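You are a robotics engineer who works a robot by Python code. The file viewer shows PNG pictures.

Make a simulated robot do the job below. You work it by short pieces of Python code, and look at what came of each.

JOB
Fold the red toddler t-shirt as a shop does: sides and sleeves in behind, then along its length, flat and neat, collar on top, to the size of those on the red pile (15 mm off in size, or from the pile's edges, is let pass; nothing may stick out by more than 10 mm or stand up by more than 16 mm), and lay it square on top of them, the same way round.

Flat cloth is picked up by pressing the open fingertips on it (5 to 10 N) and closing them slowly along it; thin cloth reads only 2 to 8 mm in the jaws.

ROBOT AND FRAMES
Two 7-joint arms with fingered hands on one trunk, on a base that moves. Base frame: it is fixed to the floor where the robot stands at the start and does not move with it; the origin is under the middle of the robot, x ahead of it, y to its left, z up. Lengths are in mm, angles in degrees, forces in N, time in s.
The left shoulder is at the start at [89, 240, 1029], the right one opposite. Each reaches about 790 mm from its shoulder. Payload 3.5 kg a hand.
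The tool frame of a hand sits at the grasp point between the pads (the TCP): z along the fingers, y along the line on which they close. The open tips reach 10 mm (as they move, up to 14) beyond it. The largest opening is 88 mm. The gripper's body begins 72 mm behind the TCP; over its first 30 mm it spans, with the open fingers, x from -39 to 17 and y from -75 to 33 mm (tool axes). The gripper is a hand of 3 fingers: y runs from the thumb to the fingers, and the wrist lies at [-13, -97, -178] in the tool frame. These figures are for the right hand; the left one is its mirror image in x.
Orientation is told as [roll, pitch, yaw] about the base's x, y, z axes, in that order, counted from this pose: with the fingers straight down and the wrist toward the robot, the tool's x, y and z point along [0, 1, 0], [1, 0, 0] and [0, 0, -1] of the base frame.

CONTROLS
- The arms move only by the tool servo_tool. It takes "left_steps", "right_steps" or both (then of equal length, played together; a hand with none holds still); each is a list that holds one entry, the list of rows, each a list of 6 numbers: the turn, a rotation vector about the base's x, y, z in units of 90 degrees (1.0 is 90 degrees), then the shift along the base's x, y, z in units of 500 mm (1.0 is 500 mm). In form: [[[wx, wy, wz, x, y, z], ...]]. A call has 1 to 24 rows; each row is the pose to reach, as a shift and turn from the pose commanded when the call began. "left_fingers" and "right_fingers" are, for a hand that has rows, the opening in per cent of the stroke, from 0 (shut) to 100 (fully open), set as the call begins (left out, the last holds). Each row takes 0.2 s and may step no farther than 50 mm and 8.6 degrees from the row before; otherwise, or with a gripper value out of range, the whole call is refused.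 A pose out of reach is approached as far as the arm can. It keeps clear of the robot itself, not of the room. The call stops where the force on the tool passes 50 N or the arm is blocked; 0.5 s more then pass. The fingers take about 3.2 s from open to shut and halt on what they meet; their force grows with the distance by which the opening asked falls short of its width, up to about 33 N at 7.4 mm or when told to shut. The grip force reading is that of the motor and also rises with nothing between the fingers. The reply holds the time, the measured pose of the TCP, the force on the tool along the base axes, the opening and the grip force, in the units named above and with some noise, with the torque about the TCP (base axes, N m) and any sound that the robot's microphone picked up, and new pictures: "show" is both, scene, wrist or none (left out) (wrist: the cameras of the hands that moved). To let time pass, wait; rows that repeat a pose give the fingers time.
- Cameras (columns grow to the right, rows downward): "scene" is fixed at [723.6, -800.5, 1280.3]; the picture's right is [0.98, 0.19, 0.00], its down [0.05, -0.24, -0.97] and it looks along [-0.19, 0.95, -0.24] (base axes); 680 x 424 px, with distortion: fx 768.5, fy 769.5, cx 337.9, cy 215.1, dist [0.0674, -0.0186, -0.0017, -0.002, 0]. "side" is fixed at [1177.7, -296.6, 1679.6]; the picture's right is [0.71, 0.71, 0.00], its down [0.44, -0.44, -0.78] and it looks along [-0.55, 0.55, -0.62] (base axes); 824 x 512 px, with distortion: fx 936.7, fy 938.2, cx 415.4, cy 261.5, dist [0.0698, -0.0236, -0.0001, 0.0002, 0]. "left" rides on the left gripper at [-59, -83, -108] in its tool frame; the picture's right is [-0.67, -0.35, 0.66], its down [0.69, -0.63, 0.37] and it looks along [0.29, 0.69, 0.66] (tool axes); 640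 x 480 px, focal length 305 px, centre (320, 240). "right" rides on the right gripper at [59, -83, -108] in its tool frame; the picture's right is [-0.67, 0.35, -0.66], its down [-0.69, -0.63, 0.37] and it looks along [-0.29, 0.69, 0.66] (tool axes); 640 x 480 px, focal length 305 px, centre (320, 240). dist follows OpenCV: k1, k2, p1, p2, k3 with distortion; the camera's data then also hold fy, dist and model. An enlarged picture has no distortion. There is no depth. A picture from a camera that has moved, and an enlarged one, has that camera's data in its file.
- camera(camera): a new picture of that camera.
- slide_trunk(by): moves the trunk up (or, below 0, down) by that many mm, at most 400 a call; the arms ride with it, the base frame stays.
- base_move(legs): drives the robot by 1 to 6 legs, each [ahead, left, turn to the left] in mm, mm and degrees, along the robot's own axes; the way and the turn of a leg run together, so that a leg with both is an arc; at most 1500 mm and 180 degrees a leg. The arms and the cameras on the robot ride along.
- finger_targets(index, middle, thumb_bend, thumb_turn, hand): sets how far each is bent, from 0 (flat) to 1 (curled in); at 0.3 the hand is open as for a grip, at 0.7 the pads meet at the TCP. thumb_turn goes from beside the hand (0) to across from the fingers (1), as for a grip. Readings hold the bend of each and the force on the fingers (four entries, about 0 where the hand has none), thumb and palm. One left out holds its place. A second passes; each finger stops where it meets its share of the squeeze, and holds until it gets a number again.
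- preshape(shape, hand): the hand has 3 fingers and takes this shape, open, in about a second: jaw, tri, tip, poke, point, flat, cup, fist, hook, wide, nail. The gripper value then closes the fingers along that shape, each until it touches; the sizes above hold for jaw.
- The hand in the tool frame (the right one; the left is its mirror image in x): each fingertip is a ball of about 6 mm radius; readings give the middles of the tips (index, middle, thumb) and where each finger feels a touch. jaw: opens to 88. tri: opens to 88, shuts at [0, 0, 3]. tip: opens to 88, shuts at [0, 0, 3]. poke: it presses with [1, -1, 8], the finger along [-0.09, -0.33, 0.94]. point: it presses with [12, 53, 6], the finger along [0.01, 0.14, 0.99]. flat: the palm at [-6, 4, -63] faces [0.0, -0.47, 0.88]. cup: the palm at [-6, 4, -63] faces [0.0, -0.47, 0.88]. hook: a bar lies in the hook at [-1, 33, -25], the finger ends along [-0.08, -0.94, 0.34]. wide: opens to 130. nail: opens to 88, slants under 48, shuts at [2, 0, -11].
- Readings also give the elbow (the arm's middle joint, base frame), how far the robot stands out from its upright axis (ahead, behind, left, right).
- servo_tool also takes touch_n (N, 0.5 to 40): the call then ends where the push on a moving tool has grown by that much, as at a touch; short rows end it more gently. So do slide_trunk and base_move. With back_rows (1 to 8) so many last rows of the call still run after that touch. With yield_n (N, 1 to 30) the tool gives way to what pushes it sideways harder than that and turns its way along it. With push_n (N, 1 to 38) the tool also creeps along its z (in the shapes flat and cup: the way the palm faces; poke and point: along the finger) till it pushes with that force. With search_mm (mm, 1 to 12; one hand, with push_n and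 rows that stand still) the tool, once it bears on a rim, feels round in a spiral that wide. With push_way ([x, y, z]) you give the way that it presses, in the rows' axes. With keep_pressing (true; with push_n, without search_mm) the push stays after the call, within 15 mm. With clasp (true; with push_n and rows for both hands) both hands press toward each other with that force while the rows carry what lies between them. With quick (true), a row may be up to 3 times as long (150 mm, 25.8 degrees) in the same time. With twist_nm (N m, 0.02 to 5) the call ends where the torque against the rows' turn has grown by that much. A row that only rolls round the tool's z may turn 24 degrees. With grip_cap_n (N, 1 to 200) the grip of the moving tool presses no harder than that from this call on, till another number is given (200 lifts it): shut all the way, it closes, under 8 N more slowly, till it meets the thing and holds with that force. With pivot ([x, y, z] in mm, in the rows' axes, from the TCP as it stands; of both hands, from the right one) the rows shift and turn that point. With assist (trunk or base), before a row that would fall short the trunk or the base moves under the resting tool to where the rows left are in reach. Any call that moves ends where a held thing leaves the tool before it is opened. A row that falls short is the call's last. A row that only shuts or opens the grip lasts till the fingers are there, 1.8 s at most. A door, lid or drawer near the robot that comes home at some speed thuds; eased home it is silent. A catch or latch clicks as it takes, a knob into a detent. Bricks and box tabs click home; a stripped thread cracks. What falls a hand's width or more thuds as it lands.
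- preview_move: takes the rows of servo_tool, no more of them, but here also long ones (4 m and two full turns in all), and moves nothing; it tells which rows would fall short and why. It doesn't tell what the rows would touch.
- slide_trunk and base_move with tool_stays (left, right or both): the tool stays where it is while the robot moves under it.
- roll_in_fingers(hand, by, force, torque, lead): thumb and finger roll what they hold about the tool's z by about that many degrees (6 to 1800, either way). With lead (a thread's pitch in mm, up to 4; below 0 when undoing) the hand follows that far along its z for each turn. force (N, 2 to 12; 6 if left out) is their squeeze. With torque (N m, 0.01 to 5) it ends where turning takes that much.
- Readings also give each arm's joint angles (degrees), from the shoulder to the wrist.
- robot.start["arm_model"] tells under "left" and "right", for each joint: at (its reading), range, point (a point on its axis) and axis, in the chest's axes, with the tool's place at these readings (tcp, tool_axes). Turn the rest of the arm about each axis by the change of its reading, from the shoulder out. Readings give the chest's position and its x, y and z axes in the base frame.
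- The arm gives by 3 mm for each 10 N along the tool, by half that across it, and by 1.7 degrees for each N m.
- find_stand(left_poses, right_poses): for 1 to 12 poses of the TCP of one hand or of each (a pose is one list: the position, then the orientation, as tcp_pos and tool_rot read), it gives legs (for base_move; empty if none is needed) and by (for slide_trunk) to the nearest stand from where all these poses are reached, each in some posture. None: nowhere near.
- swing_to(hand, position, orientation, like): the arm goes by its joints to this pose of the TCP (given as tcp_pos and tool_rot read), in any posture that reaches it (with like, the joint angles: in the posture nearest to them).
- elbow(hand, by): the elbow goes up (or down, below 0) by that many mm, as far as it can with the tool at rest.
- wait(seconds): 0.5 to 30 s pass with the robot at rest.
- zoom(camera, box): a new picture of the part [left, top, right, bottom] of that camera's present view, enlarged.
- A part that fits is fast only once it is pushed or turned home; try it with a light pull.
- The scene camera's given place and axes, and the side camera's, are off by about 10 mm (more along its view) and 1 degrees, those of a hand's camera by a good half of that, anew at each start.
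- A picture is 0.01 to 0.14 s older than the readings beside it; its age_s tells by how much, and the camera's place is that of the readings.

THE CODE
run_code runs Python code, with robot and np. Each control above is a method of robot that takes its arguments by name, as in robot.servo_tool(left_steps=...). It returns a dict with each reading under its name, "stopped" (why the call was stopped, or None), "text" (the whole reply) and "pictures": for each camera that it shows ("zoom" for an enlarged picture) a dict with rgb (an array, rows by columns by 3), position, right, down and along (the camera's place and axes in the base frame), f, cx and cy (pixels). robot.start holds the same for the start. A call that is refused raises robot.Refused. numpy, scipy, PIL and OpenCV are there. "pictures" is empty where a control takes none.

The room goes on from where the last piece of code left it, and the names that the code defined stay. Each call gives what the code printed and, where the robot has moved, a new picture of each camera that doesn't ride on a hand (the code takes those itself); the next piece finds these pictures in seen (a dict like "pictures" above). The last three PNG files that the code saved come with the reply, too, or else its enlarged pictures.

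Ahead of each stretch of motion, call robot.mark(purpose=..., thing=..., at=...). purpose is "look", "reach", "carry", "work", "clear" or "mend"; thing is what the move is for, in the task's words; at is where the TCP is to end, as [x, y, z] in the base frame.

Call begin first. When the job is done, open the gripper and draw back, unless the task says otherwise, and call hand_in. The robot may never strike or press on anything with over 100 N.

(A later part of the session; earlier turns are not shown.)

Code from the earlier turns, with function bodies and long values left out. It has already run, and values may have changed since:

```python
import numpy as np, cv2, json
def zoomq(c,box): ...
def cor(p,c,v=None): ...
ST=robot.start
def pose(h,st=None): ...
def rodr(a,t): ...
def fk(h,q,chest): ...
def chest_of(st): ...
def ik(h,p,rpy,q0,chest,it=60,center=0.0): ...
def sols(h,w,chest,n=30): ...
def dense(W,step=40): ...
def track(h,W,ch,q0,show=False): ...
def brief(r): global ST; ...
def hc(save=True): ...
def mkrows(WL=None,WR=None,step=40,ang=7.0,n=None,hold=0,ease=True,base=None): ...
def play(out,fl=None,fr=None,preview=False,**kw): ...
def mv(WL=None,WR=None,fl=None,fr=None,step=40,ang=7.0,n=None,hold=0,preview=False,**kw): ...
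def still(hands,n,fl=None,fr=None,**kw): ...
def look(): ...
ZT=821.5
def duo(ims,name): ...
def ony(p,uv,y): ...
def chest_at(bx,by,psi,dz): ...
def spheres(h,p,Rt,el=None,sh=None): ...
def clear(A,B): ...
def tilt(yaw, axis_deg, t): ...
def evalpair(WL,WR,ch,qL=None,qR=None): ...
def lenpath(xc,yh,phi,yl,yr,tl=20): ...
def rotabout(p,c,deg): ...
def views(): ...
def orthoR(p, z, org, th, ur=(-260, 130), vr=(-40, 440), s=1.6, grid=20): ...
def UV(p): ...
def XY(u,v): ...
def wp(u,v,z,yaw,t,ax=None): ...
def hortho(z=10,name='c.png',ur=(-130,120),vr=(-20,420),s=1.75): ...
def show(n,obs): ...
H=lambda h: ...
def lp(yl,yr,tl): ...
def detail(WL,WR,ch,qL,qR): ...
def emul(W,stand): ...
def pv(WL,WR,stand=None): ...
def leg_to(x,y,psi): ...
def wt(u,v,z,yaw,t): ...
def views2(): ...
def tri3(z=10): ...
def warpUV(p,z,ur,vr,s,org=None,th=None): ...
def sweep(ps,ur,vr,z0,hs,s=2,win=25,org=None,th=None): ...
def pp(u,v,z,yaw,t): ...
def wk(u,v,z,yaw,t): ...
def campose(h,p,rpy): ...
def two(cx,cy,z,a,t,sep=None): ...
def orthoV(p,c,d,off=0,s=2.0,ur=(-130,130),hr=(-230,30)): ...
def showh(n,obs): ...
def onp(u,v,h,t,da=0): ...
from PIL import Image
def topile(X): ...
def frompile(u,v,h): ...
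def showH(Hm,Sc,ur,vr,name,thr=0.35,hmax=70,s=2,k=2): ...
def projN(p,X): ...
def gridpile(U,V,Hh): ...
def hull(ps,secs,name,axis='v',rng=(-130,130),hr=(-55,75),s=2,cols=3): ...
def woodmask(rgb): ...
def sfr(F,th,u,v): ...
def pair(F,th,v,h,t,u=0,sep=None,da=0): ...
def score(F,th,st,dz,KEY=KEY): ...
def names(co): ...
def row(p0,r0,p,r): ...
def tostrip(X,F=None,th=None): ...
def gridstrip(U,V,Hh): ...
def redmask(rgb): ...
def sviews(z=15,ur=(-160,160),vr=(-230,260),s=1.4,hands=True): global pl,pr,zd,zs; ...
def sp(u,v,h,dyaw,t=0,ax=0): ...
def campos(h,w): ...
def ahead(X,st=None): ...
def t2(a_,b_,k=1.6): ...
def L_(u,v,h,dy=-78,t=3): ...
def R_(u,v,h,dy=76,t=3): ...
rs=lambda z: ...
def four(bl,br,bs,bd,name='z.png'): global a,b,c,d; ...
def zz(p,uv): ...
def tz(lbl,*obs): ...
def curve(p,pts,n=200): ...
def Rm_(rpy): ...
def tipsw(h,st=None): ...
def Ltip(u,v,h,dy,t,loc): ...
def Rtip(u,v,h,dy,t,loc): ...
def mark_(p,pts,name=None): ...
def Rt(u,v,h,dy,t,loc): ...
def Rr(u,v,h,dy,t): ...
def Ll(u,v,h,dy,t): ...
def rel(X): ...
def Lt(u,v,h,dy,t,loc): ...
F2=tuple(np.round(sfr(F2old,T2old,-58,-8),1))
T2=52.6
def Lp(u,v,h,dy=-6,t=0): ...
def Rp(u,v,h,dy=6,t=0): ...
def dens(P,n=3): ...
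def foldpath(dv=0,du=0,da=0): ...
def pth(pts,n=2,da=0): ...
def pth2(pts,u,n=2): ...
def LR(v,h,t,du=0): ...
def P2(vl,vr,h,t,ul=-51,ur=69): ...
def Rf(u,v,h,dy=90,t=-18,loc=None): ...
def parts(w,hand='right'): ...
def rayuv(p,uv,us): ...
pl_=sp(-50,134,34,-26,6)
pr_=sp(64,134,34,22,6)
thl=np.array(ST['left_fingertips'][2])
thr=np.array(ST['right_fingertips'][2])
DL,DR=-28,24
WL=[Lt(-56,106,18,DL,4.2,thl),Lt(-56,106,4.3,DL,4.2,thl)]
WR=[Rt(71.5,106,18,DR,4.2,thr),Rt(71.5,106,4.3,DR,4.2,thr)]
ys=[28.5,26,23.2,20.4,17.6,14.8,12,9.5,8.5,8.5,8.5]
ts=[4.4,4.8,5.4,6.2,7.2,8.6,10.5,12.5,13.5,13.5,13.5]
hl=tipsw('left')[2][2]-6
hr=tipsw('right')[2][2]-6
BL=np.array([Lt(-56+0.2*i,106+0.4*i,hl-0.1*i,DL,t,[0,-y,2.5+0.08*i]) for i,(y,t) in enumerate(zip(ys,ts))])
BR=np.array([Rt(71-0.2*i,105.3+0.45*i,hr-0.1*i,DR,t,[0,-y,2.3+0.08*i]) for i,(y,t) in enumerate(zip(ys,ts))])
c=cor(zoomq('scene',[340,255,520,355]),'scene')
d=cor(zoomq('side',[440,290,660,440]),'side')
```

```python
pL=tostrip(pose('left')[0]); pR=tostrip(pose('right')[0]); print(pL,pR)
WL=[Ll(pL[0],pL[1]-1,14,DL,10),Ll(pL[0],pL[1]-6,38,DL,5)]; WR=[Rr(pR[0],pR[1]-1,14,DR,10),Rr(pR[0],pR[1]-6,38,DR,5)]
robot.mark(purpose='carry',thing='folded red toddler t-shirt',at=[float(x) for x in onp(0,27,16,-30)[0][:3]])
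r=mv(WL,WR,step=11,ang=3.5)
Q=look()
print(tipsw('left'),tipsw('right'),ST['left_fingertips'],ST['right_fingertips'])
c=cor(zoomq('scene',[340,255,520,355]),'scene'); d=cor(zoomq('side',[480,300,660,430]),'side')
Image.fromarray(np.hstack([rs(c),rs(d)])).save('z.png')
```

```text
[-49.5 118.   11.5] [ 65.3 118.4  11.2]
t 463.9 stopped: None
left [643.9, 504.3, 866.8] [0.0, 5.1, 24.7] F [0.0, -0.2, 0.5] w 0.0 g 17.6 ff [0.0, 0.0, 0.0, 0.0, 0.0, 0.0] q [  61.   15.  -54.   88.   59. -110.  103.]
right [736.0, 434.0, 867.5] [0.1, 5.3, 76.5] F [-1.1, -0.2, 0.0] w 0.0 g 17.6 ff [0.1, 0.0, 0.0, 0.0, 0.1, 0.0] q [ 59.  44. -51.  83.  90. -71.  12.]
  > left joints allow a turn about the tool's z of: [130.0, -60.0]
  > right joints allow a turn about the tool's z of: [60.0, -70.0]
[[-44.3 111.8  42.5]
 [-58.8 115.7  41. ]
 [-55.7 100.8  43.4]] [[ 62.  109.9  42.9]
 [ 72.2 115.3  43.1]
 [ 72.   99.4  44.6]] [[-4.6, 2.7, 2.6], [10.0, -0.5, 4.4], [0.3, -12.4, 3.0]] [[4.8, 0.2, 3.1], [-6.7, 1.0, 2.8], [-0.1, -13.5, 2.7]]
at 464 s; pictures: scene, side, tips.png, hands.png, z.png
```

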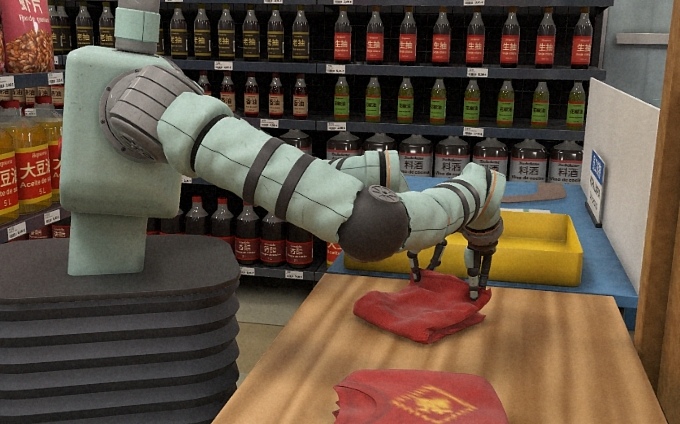

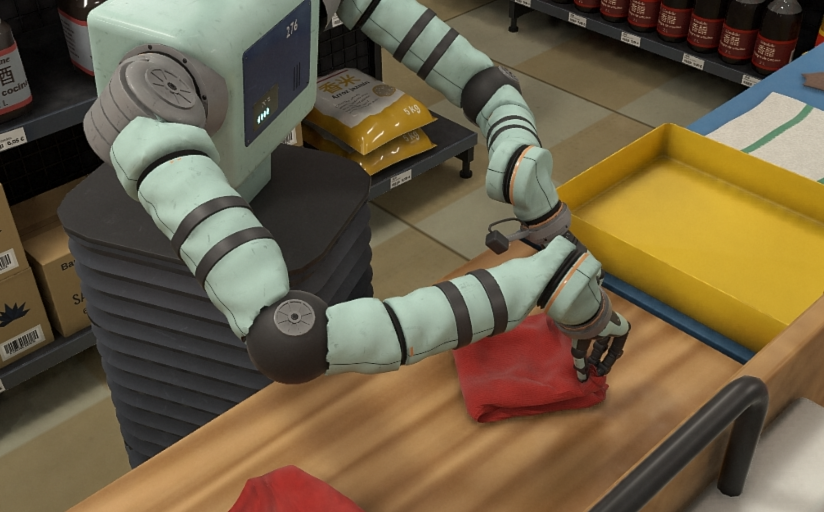

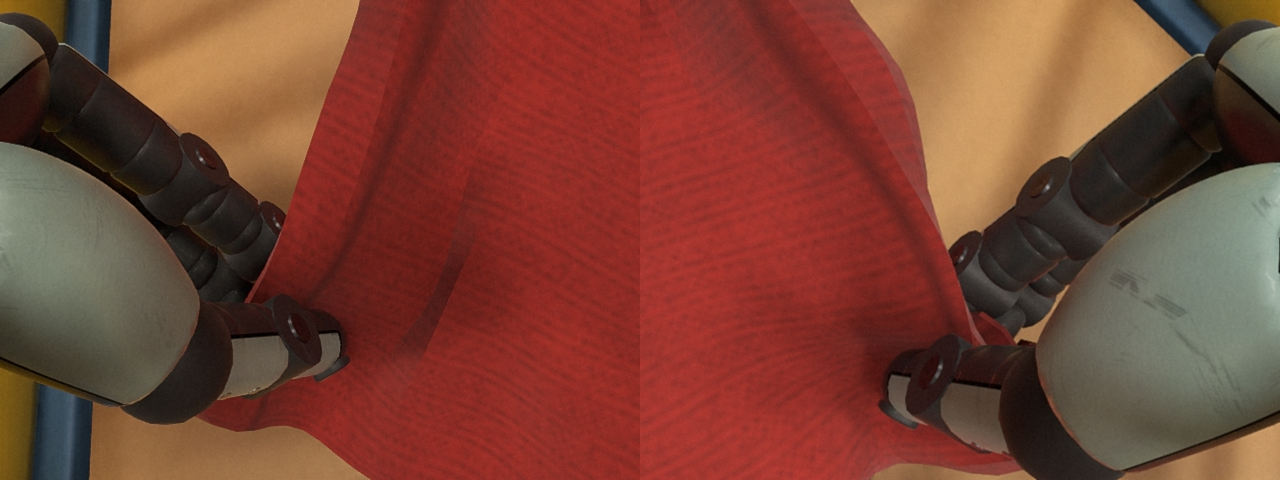

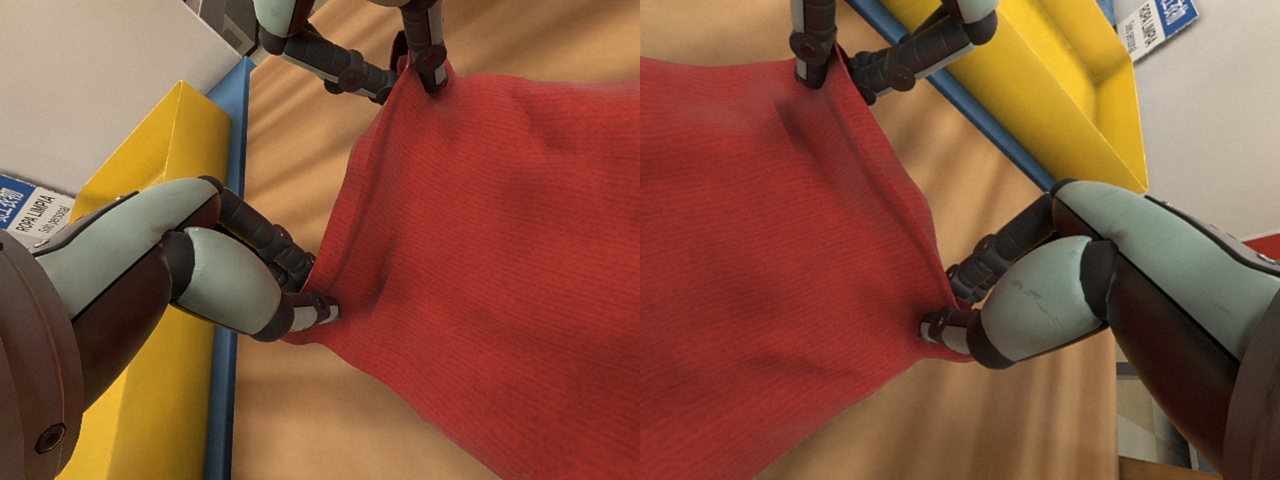

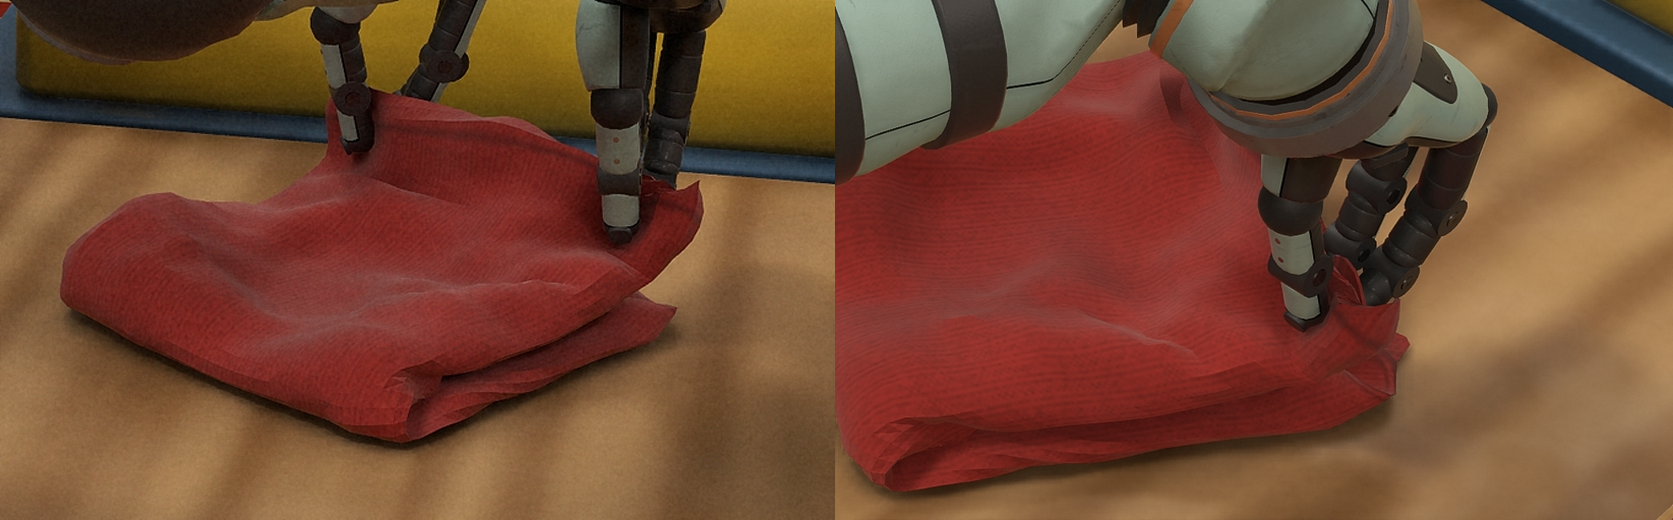

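```python
def St(u,v,h,dy,t,loc):
    w=sp(0,0,0,dy,t); x,y=sfr(F2,T2,u,v); P=np.array([x,y,ZT+h+6])-Rm_(w[3:])@np.array(loc,float); return list(P)+w[3:]
robot.mark(purpose='mend',thing='red toddler t-shirt, pinch all layers at the open end',at=[float(x) for x in St(-55,102,5,-27,7,[0,-31,2.4])[:3]])
WL=[St(-55.5,104,24,-27,5,[0,-12.5,3]),St(-55,106,12,-27,5,[0,-12.5,3])]; WR=[St(71.5,104,24,23,5,[0,-13.5,2.7]),St(71,106,12,23,5,[0,-13.5,2.7])]
r=mv(WL,WR,step=11,ang=3.5)
ys=[11,12,14,17,20,23,26,29,31.5,33,33]
BL=np.array([St(-55,106-0.4*i,12+min(i,4)*1.0,-27,5+0.15*i,[0,-y,2.6]) for i,y in enumerate(ys)])
BR=np.array([St(71,106-0.4*i,12+min(i,4)*1.0,23,5+0.15*i,[0,-y,2.6]) for i,y in enumerate(ys)])
detail(BL[::5],BR[::5],chest_of(ST),ST['left_joint angles'],ST['right_joint angles'])
r=play({'left':BL,'right':BR},fl=59,fr=59)
Q=look()
print(tipsw('left'),tipsw('right'),ST['left_fingertips'],ST['right_fingertips'])
sviews(z=4,ur=(-120,130),vr=(60,200),s=3.0)
c=cor(zoomq('scene',[340,255,520,355]),'scene'); d=cor(zoomq('side',[480,300,660,430]),'side')
Image.fromarray(np.hstack([rs(c),rs(d)])).save('z.png')
```

```text
t 464.9 stopped: None
left [647.7, 509.0, 841.5] [-2.5, 4.5, 25.4] F [0.8, -1.0, 1.0] w 0.0 g 18.0 ff [0.0, 0.0, 0.1, 0.0, 0.1, 0.1] q [  58.   16.  -56.   87.   54. -102.  101.]
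right [739.1, 440.4, 840.9] [1.8, 4.6, 75.8] F [-0.1, 1.1, 2.4] w 0.0 g 18.1 ff [0.0, 0.0, 0.0, 0.0, 0.1, 0.0] q [ 57.  41. -50.  78.  89. -67.   8.]
  > left joints allow a turn about the tool's z of: [120.0, -70.0]
  > right joints allow a turn about the tool's z of: [80.0, -60.0]
[646. 508. 841.] [  58.   16.  -56.   86.   54. -102.  101.] 0 39 [ 318.  250. -137.] | [ 57.  40. -50.  78.  90. -67.   7.] 0 63 | 26
[656. 511. 844.] [  59.   15.  -55.   83.   55. -100.   99.] 0 38 [ 321.  246. -131.] | [ 59.  39. -51.  75.  90. -68.   7.] 0 62 | 16
[663. 514. 843.] [ 60.  15. -55.  81.  55. -98.  97.] 0 38 [ 323.  243. -127.] | [ 60.  37. -51.  72.  91. -69.   7.] 0 60 | 8
t 467.4 stopped: None
left [664.0, 514.2, 842.7] [-2.7, 5.3, 25.4] F [0.2, -1.4, 0.9] w 52.5 g 0.0 ff [0.1, 0.0, 0.0, 0.1, 0.1, 0.0] q [ 60.  15. -55.  82.  54. -99.  98.]
right [742.0, 455.1, 842.6] [2.5, 6.0, 75.9] F [0.6, -0.4, 1.1] w 51.5 g 0.0 ff [0.0, 0.0, 0.0, 0.0, 0.0, 0.0] q [ 60.  38. -51.  74.  91. -69.   8.]
  > left joints allow a turn about the tool's z of: [110.0, -50.0]
  > right joints allow a turn about the tool's z of: [60.0, -50.0]
[[-20.4 157.6  15.4]
 [-32.9 164.   14.1]
 [-54.1 102.1  20.7]] [[ 41.3 159.7  14.8]
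 [ 54.8 164.7  14.3]
 [ 71.1 102.   22.7]] [[-5.1, 32.0, 3.1], [9.0, 32.1, 3.7], [-0.5, -33.0, 3.6]] [[4.7, 32.4, 3.1], [-9.7, 31.7, 3.1], [0.2, -32.9, 1.9]]
at 467 s; pictures: scene, side, hands.png, o.png, z.png
```

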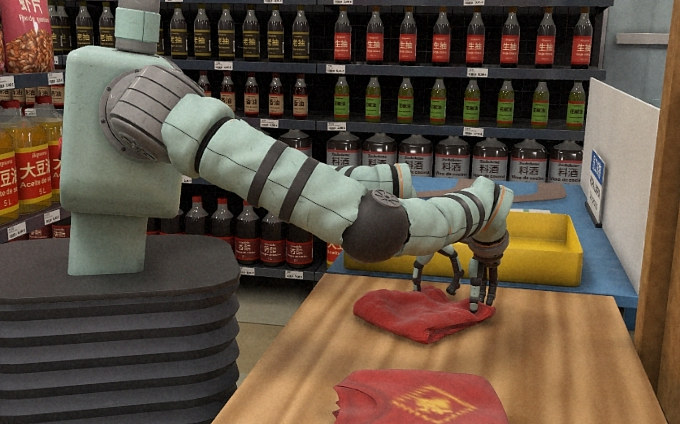

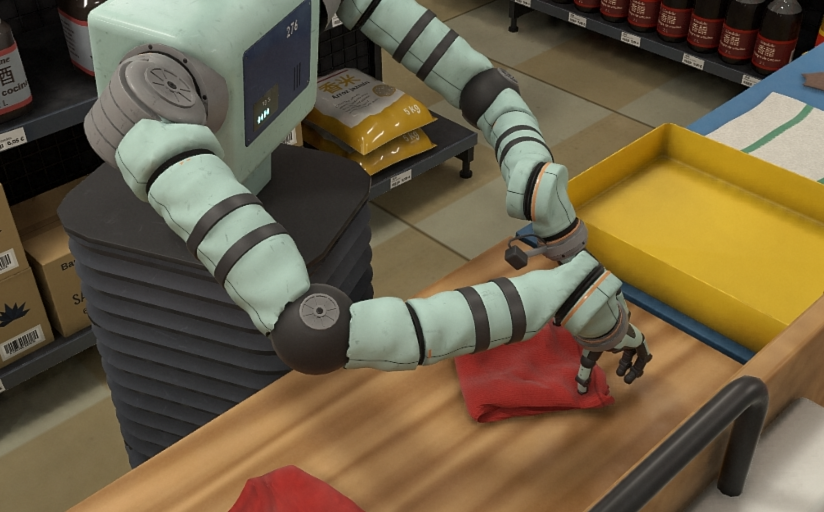

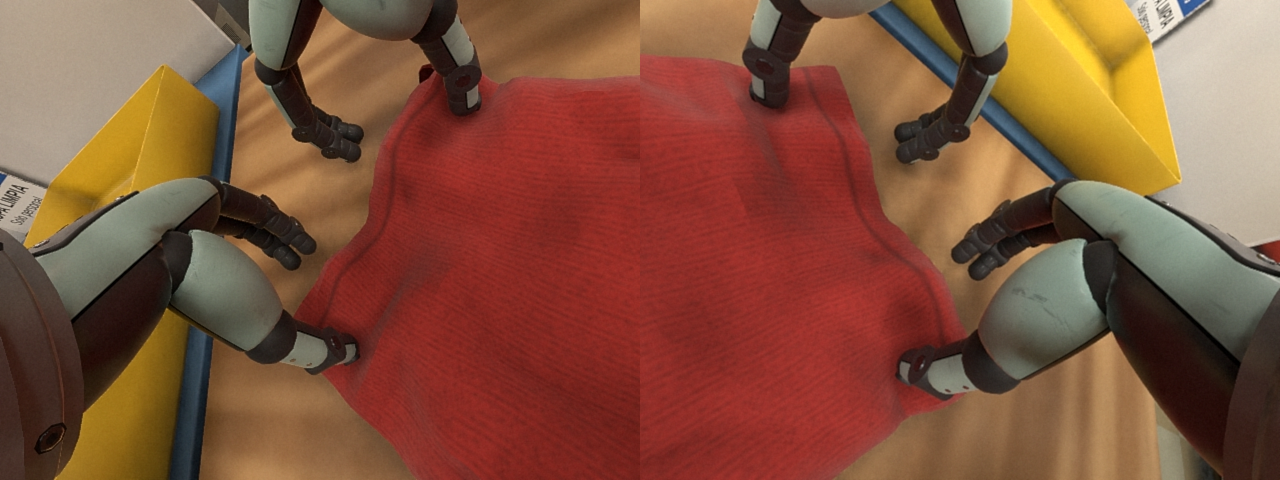

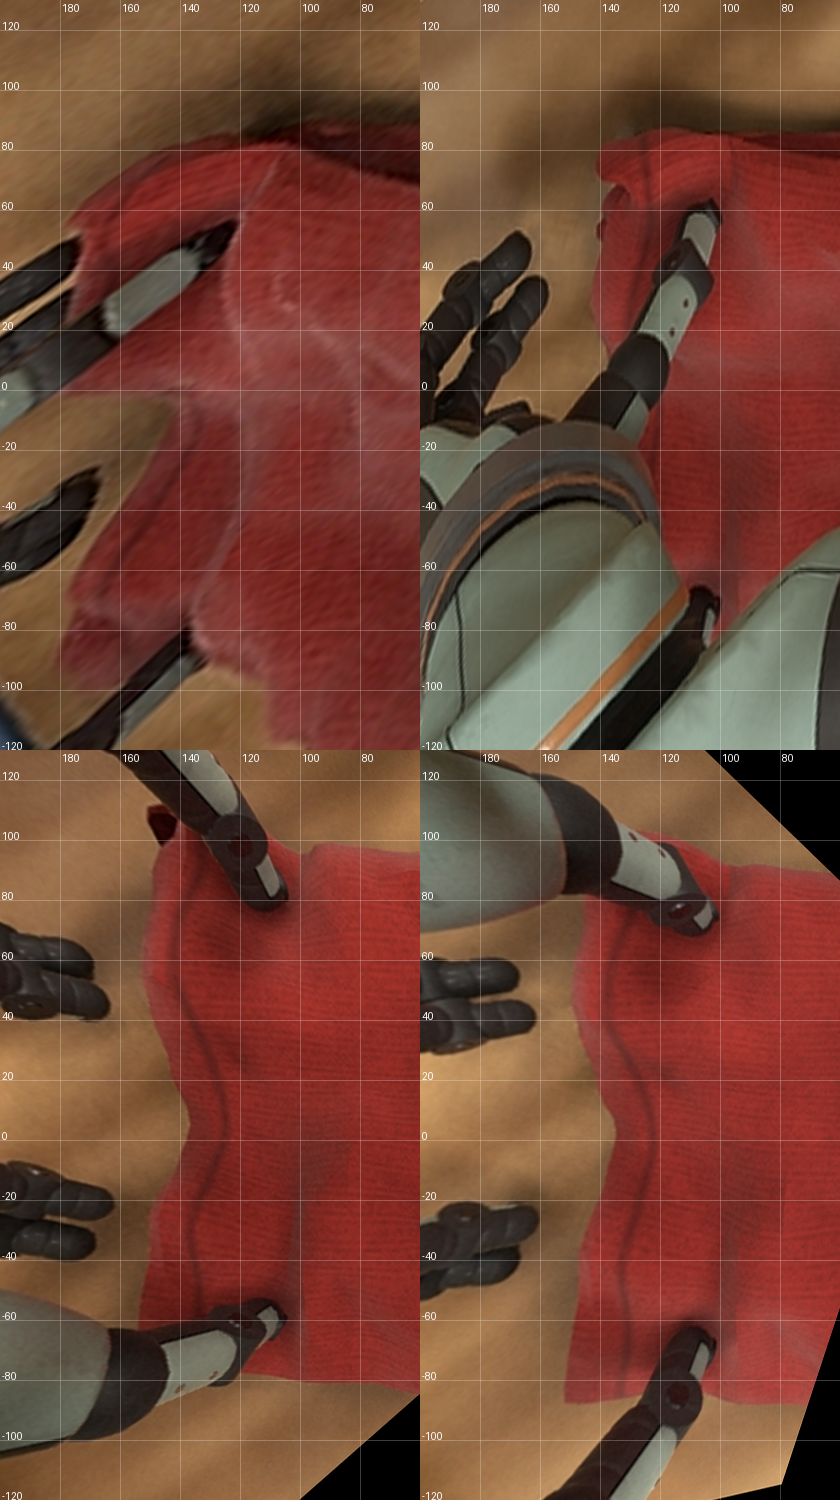

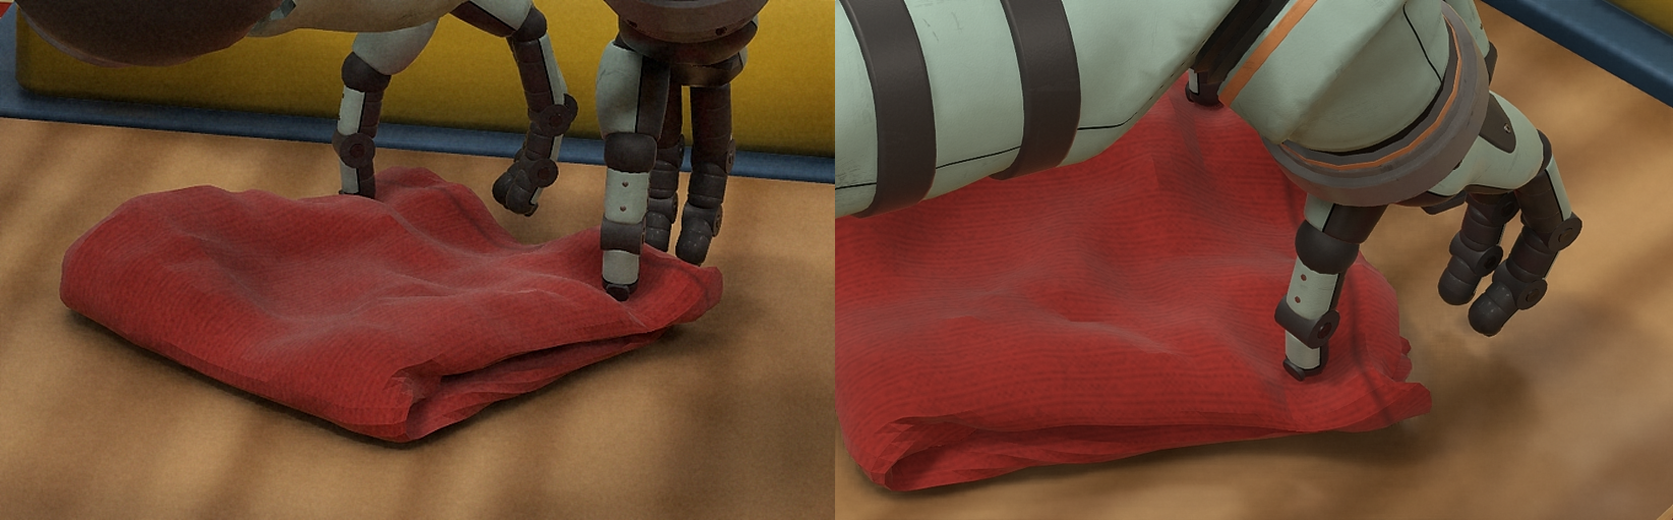

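```python
BL=np.array([St(-55,102,h,-27,t,[0,-y,3.0]) for h,t,y in [(12,7,32),(8.5,7.6,31),(6,8,30),(4.8,8.2,29.5),(4.8,8.2,29.5)]])
BR=np.array([St(70.5,102,h,23,t,[0,-y,2.4]) for h,t,y in [(12,7,32),(8.5,7.4,31),(6,7.6,30),(5,7.6,29.5),(5,7.6,29.5)]])
r=play({'left':BL,'right':BR},fl=52,fr=52)
Q=look()
print(tipsw('left'),tipsw('right'),ST['left_fingertips'],ST['right_fingertips'],ST['left_ft_torque'],ST['right_ft_torque'])
```

```text
t 468.9 stopped: None
left [659.9, 512.4, 834.6] [-3.9, 7.2, 25.5] F [3.1, -0.3, 8.3] w 46.1 g 0.0 ff [0.0, 6.7, 0.0, 0.1, 0.1, 0.0] q [ 59.  15. -54.  81.  55. -98.  97.]
right [740.6, 453.4, 833.8] [3.1, 6.7, 75.7] F [1.6, 2.2, 4.4] w 45.8 g 0.2 ff [0.1, 2.9, 0.0, 0.0, 0.0, 0.0] q [ 60.  37. -52.  72.  91. -69.   7.]
  > left joints allow a turn about the tool's z of: [110.0, -70.0]
  > right joints allow a turn about the tool's z of: [60.0, -50.0]
[[-23.7 150.3   5.7]
 [-36.4 158.    5.7]
 [-55.2 102.8  14.8]] [[ 42.9 154.5   7. ]
 [ 55.2 160.7   5.4]
 [ 69.3 102.9  13.6]] [[-5.6, 28.8, 4.2], [9.2, 29.8, 3.1], [0.7, -28.6, 1.9]] [[4.4, 28.9, 2.2], [-9.4, 29.9, 2.9], [0.4, -29.3, 2.2]] [0.17, 0.09, 0.05] [-0.1, 0.26, 0.08]
at 469 s; pictures: scene, side, tips.png, hands.png
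```

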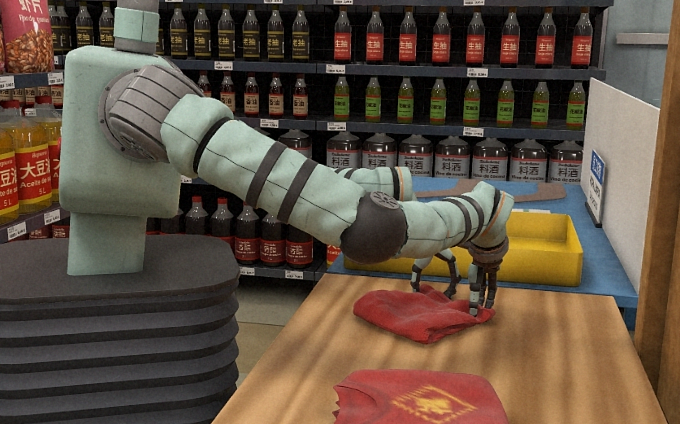

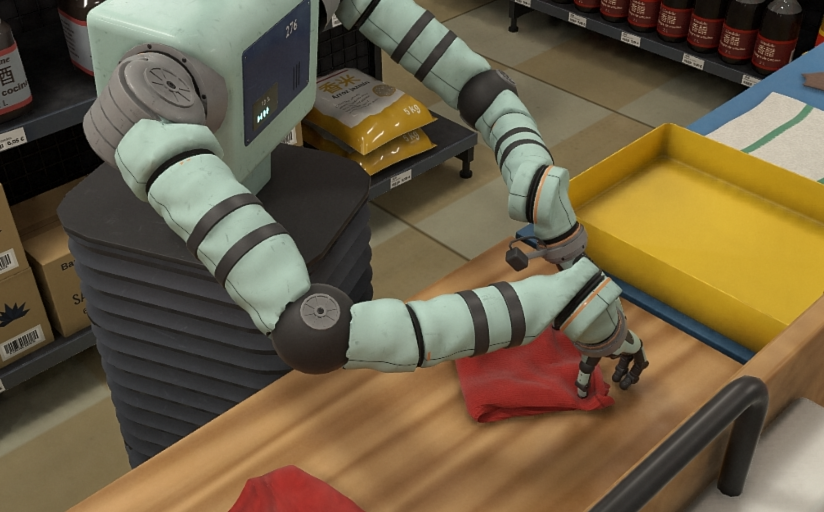

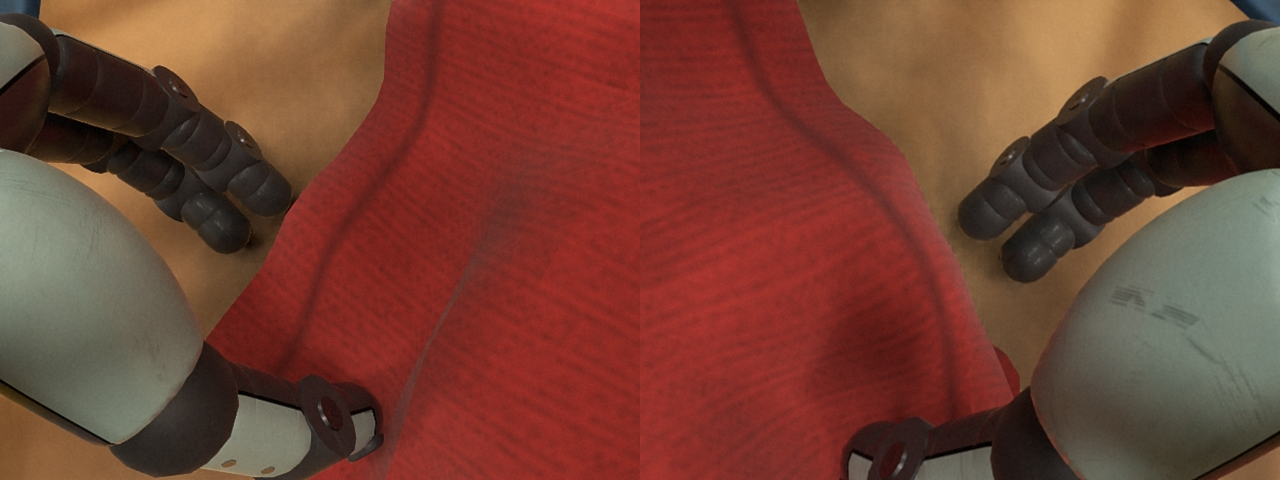

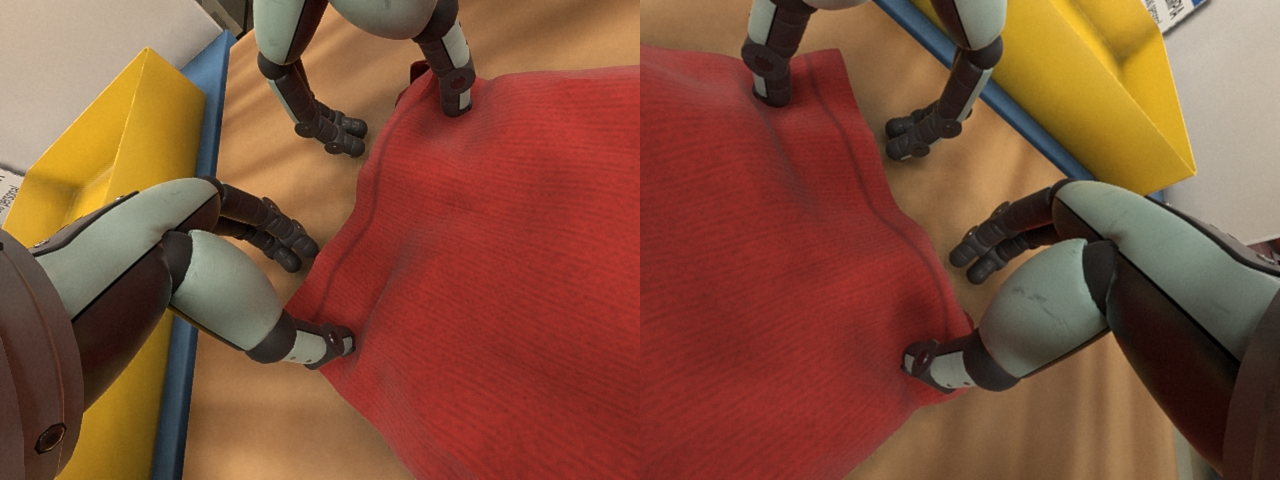

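```python
def stage(pc,y0,y1,dh,hth=6.0,dv=0.0,push=12,n=3,zo=0.8,cap=18):
    B={}
    for hand,dy,u in (('left',-27,-55),('right',23,70)):
        th=tipsw(hand)[2]; rows=[]
        for k in range(1,n+1):
            y=y0+(y1-y0)*min(1,k/max(1,n-1)); Dv=2*y1*np.cos(np.radians(dy))+4
            t=np.degrees(np.arcsin((dh-zo)/Dv))
            rows.append(St(u,TV+dv*k/n,hth,dy,t,[0,-y,2.4]))
        B[hand]=np.array(rows)
    r=play(B,fl=pc,fr=pc,push_n=push,grip_cap_n=cap)
    print(round(t,1),tipsw('left').tolist(),tipsw('right').tolist())
    return r
TV=102.5
r=stage(40,29.3,24,6.0,hth=6.2)
Q=look()
```

```text
t 470.0 stopped: None
left [654.6, 510.4, 831.4] [-2.9, 6.1, 25.5] F [0.8, 0.4, 5.6] w 25.6 g 5.4 ff [0.0, 0.0, 0.0, 0.1, 0.1, 0.0] q [ 59.  15. -55.  82.  54. -99.  98.]
right [738.9, 446.1, 832.4] [2.5, 5.8, 75.6] F [0.3, -0.1, 7.6] w 23.7 g 4.1 ff [0.1, 0.0, 0.0, 0.0, 0.0, 0.1] q [ 58.  38. -51.  75.  90. -68.   7.]
  > left joints allow a turn about the tool's z of: [110.0, -70.0]
  > right joints allow a turn about the tool's z of: [60.0, -50.0]
6.2 [[-34.3, 131.7, 7.4], [-45.3, 142.7, 5.6], [-47.8, 114.8, 11.8]] [[52.2, 131.2, 9.1], [63.3, 141.8, 6.1], [63.6, 115.2, 13.2]]
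at 470 s; pictures: scene, side, tips.png, hands.png
```

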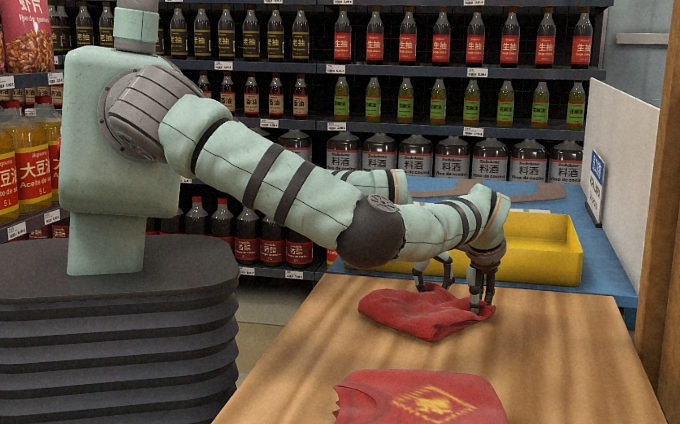

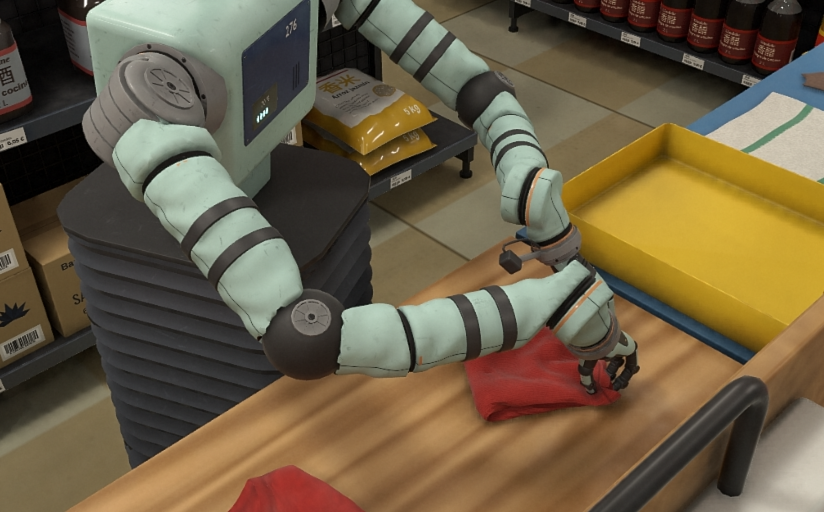

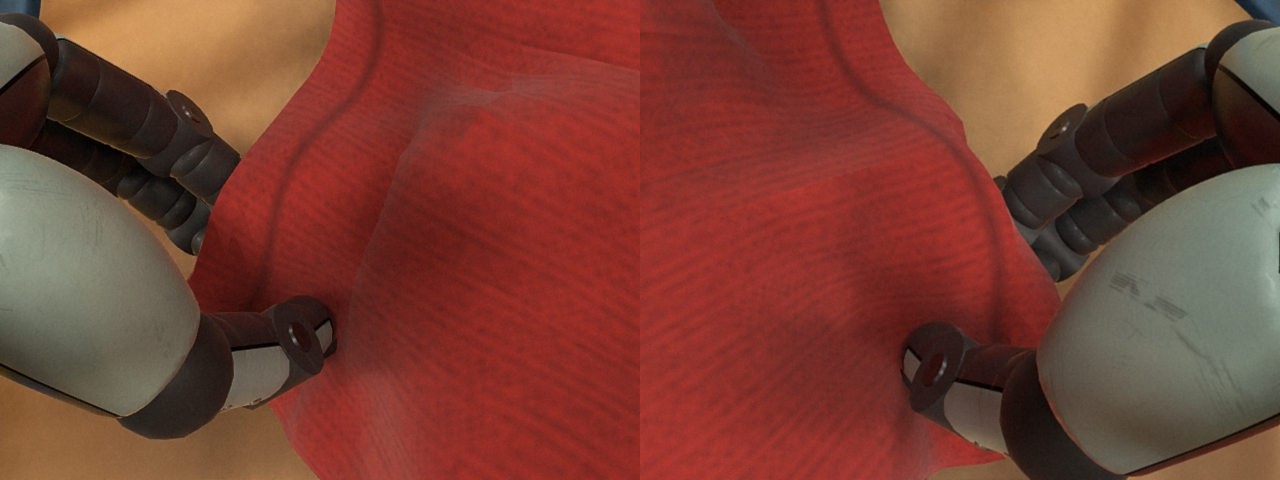

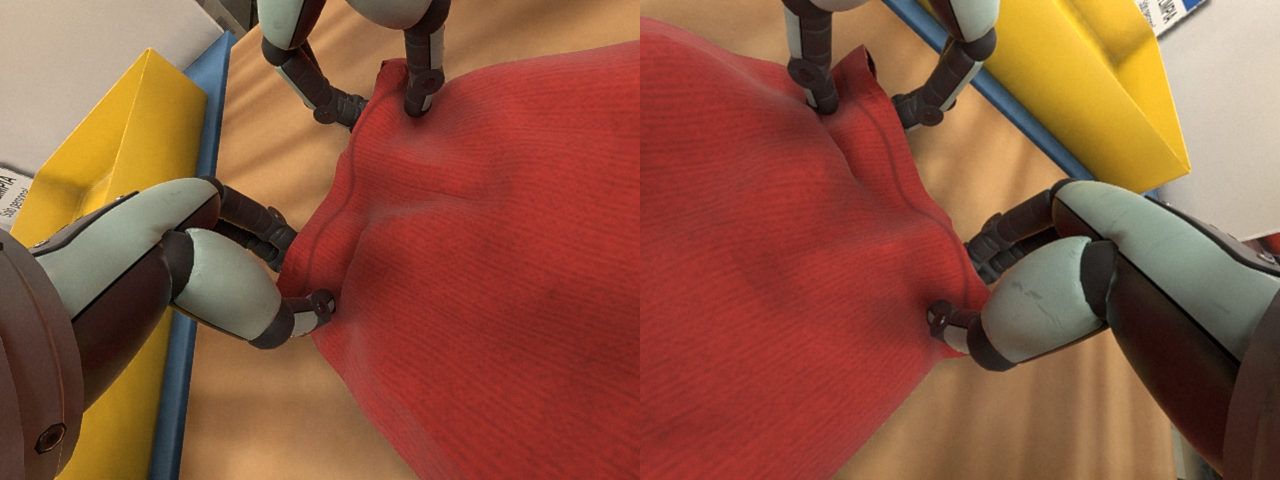

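```python
print(ST['left_fingertips'],ST['right_fingertips'])
pL=tostrip(pose('left')[0]); pR=tostrip(pose('right')[0]); print(pL,pR)
S=[(0,8.5),(0.7,11),(1.4,13),(2,14.5),(2.5,15),(2.5,15),(2.5,15),(2.5,15)]
BL=np.array([sp(pL[0]-0.8*dv,pL[1]-dv,pL[2]-10-0.2*dv,-27,t) for dv,t in S]); BR=np.array([sp(pR[0]+0.8*dv,pR[1]-dv,pR[2]-10-0.3*dv,23,t) for dv,t in S])
r=play({'left':BL,'right':BR},fl=0,fr=0,push_n=12,grip_cap_n=20)
Q=look()
print(tipsw('left').tolist(),tipsw('right').tolist(),ST['left_fingertips'],ST['right_fingertips'])
c=cor(zoomq('scene',[340,255,520,355]),'scene'); d=cor(zoomq('side',[480,300,660,430]),'side')
Image.fromarray(np.hstack([rs(c),rs(d)])).save('z.png')
```

```text
[[-5.3, 12.5, 1.4], [9.6, 17.5, 2.0], [-1.1, -9.0, -0.9]] [[5.3, 11.0, 0.9], [-9.2, 16.6, 2.7], [1.1, -8.5, -1.4]]
[-44.7 123.2   9.9] [ 61.3 123.3  10.9]
t 472.8 stopped: None
left [652.7, 508.7, 831.5] [-7.2, 13.0, 24.9] F [3.7, -3.8, 11.5] w 7.4 g 20.3 ff [4.4, 0.1, 0.1, 0.1, 0.0, 0.0] q [ 59.  15. -52.  79.  61. -97.  94.]
right [738.7, 444.5, 832.0] [5.9, 13.4, 76.1] F [1.4, 2.6, 11.8] w 10.9 g 20.2 ff [0.1, 0.0, 0.0, 0.1, 0.0, 0.1] q [ 63.  35. -53.  66.  97. -77.   8.]
  > left joints allow a turn about the tool's z of: [100.0, -70.0]
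  > right joints allow a turn about the tool's z of: [70.0, -40.0]
[[-39.5, 125.7, 5.5], [-49.9, 132.6, 5.4], [-49.0, 115.8, 10.4]] [[52.8, 126.2, 7.7], [66.8, 133.3, 5.5], [62.2, 116.5, 11.9]] [[-2.3, 7.9, 3.1], [10.0, 9.2, 1.4], [1.2, -6.0, 0.8]] [[6.7, 8.1, 1.6], [-9.1, 9.5, 2.0], [2.1, -5.2, 0.0]]
at 474 s; pictures: scene, side, tips.png, hands.png, z.png
```

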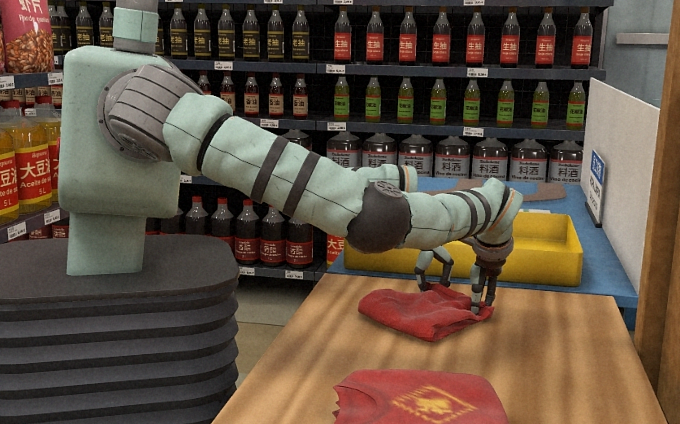

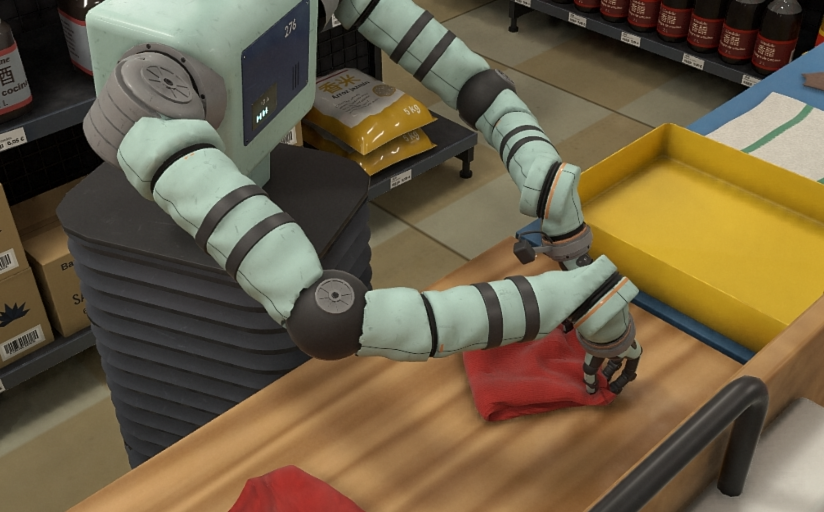

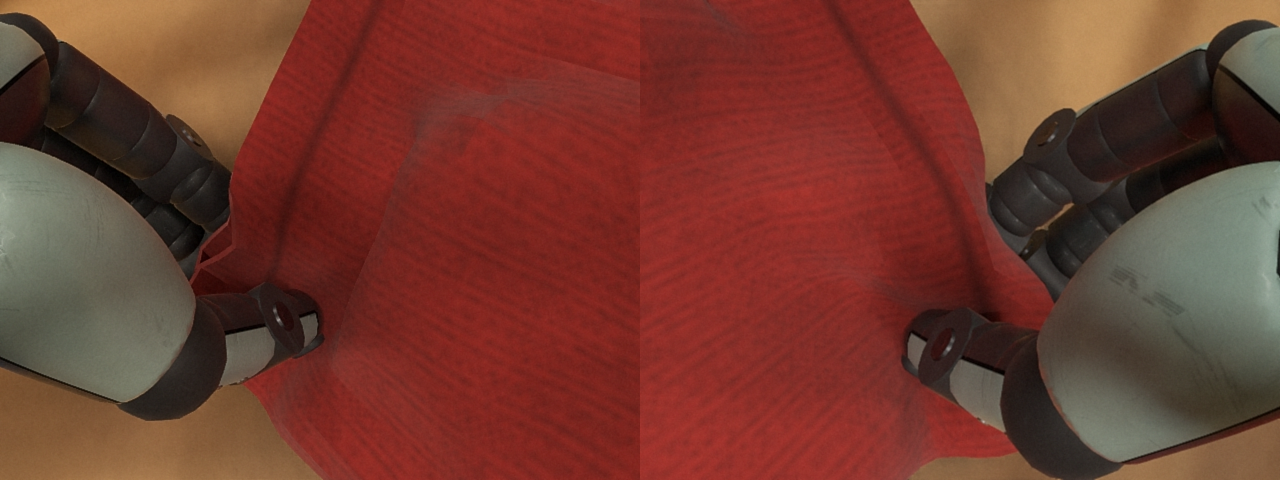

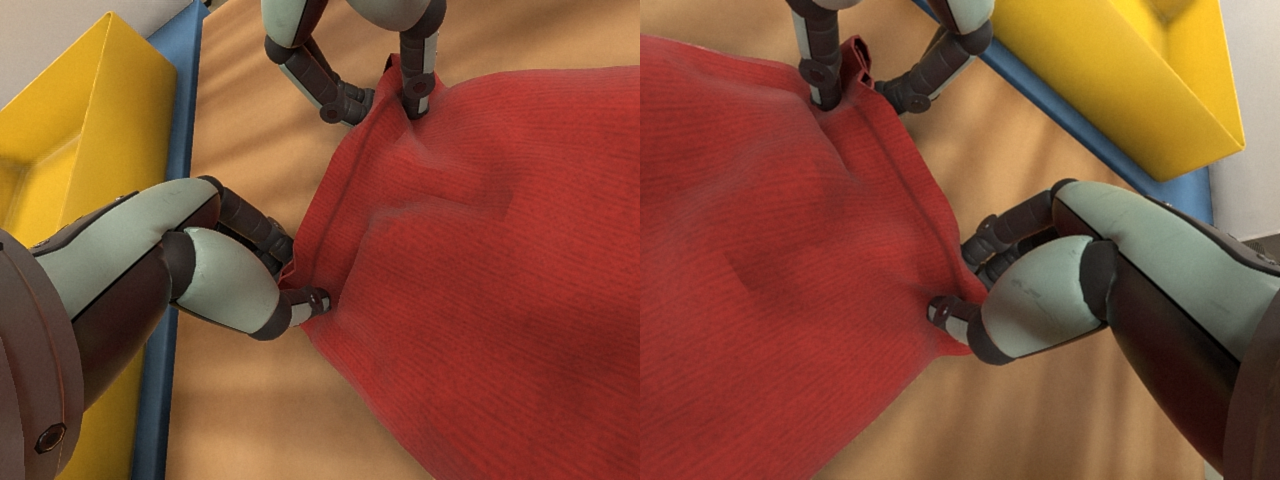

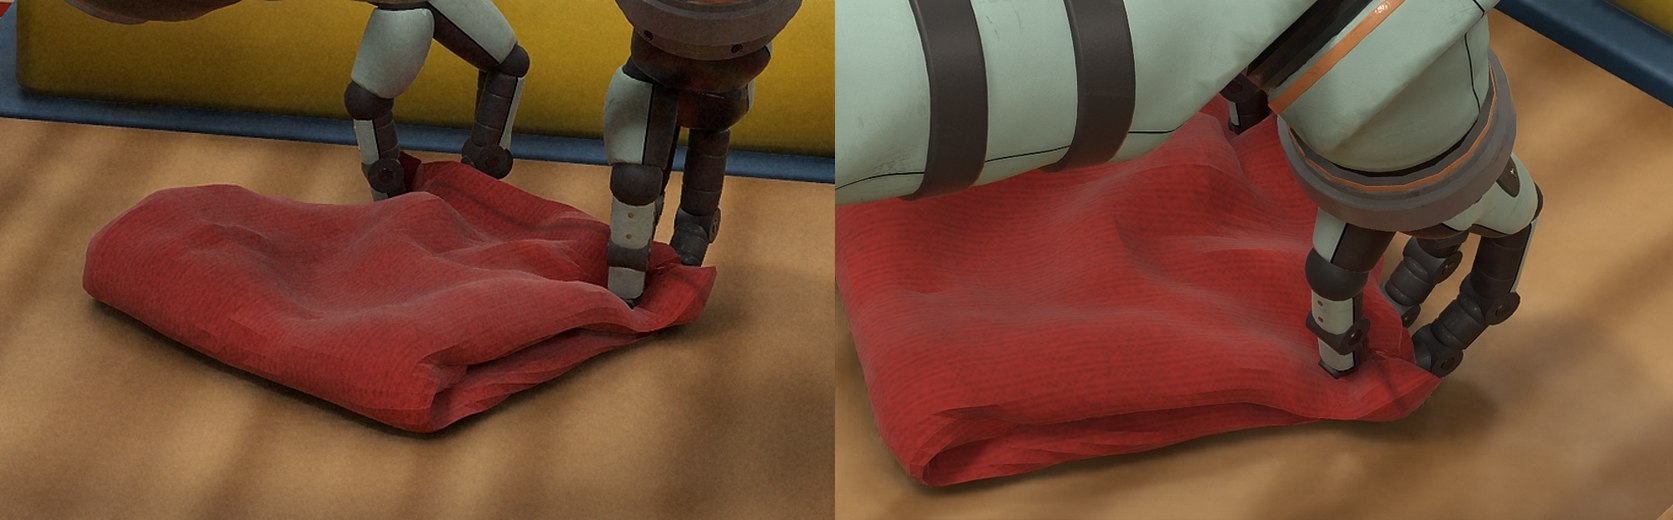

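```python
pL=tostrip(pose('left')[0]); pR=tostrip(pose('right')[0]); print(pL,pR)
WL=[sp(pL[0]-1,pL[1]-1,16,-27,13),sp(pL[0]-2,pL[1]-7,42,-27,9)]; WR=[sp(pR[0]+1,pR[1]-1,16,23,13),sp(pR[0]+2,pR[1]-7,42,23,9)]
robot.mark(purpose='carry',thing='folded red toddler t-shirt',at=[float(x) for x in onp(0,27,16,-30)[0][:3]])
r=mv(WL,WR,step=11,ang=3.5)
Q=look()
print(tipsw('left').tolist(),tipsw('right').tolist(),ST['left_fingertips'],ST['right_fingertips'])
c=cor(zoomq('scene',[340,255,520,355]),'scene'); d=cor(zoomq('side',[480,300,660,430]),'side')
Image.fromarray(np.hstack([rs(c),rs(d)])).save('z.png')
```

```text
[-45.2 120.7  10. ] [ 62.1 121.9  10.5]
t 475.6 stopped: None
left [645.7, 505.3, 868.2] [-3.9, 8.5, 25.0] F [0.6, -0.2, -0.3] w 7.0 g 20.0 ff [0.0, 0.1, 0.1, 0.1, 0.0, 0.1] q [  60.   16.  -52.   88.   62. -108.  102.]
right [736.4, 436.0, 868.7] [3.8, 8.8, 76.2] F [0.8, 0.7, 1.6] w 8.0 g 20.1 ff [0.1, 0.1, 0.1, 0.0, 0.1, 0.0] q [ 61.  42. -51.  78.  96. -75.  12.]
  > left joints allow a turn about the tool's z of: [120.0, -60.0]
  > right joints allow a turn about the tool's z of: [80.0, -60.0]
[[-44.2, 119.9, 42.8], [-53.4, 126.1, 43.3], [-51.5, 110.1, 47.6]] [[58.2, 119.9, 43.0], [69.4, 124.7, 42.6], [66.7, 108.6, 47.6]] [[-0.9, 8.0, 2.8], [10.0, 9.2, 1.4], [0.8, -4.6, -0.3]] [[4.0, 9.1, 3.1], [-8.2, 9.0, 2.7], [0.9, -5.2, 0.5]]
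at 477 s; pictures: scene, side, tips.png, hands.png, z.png
```

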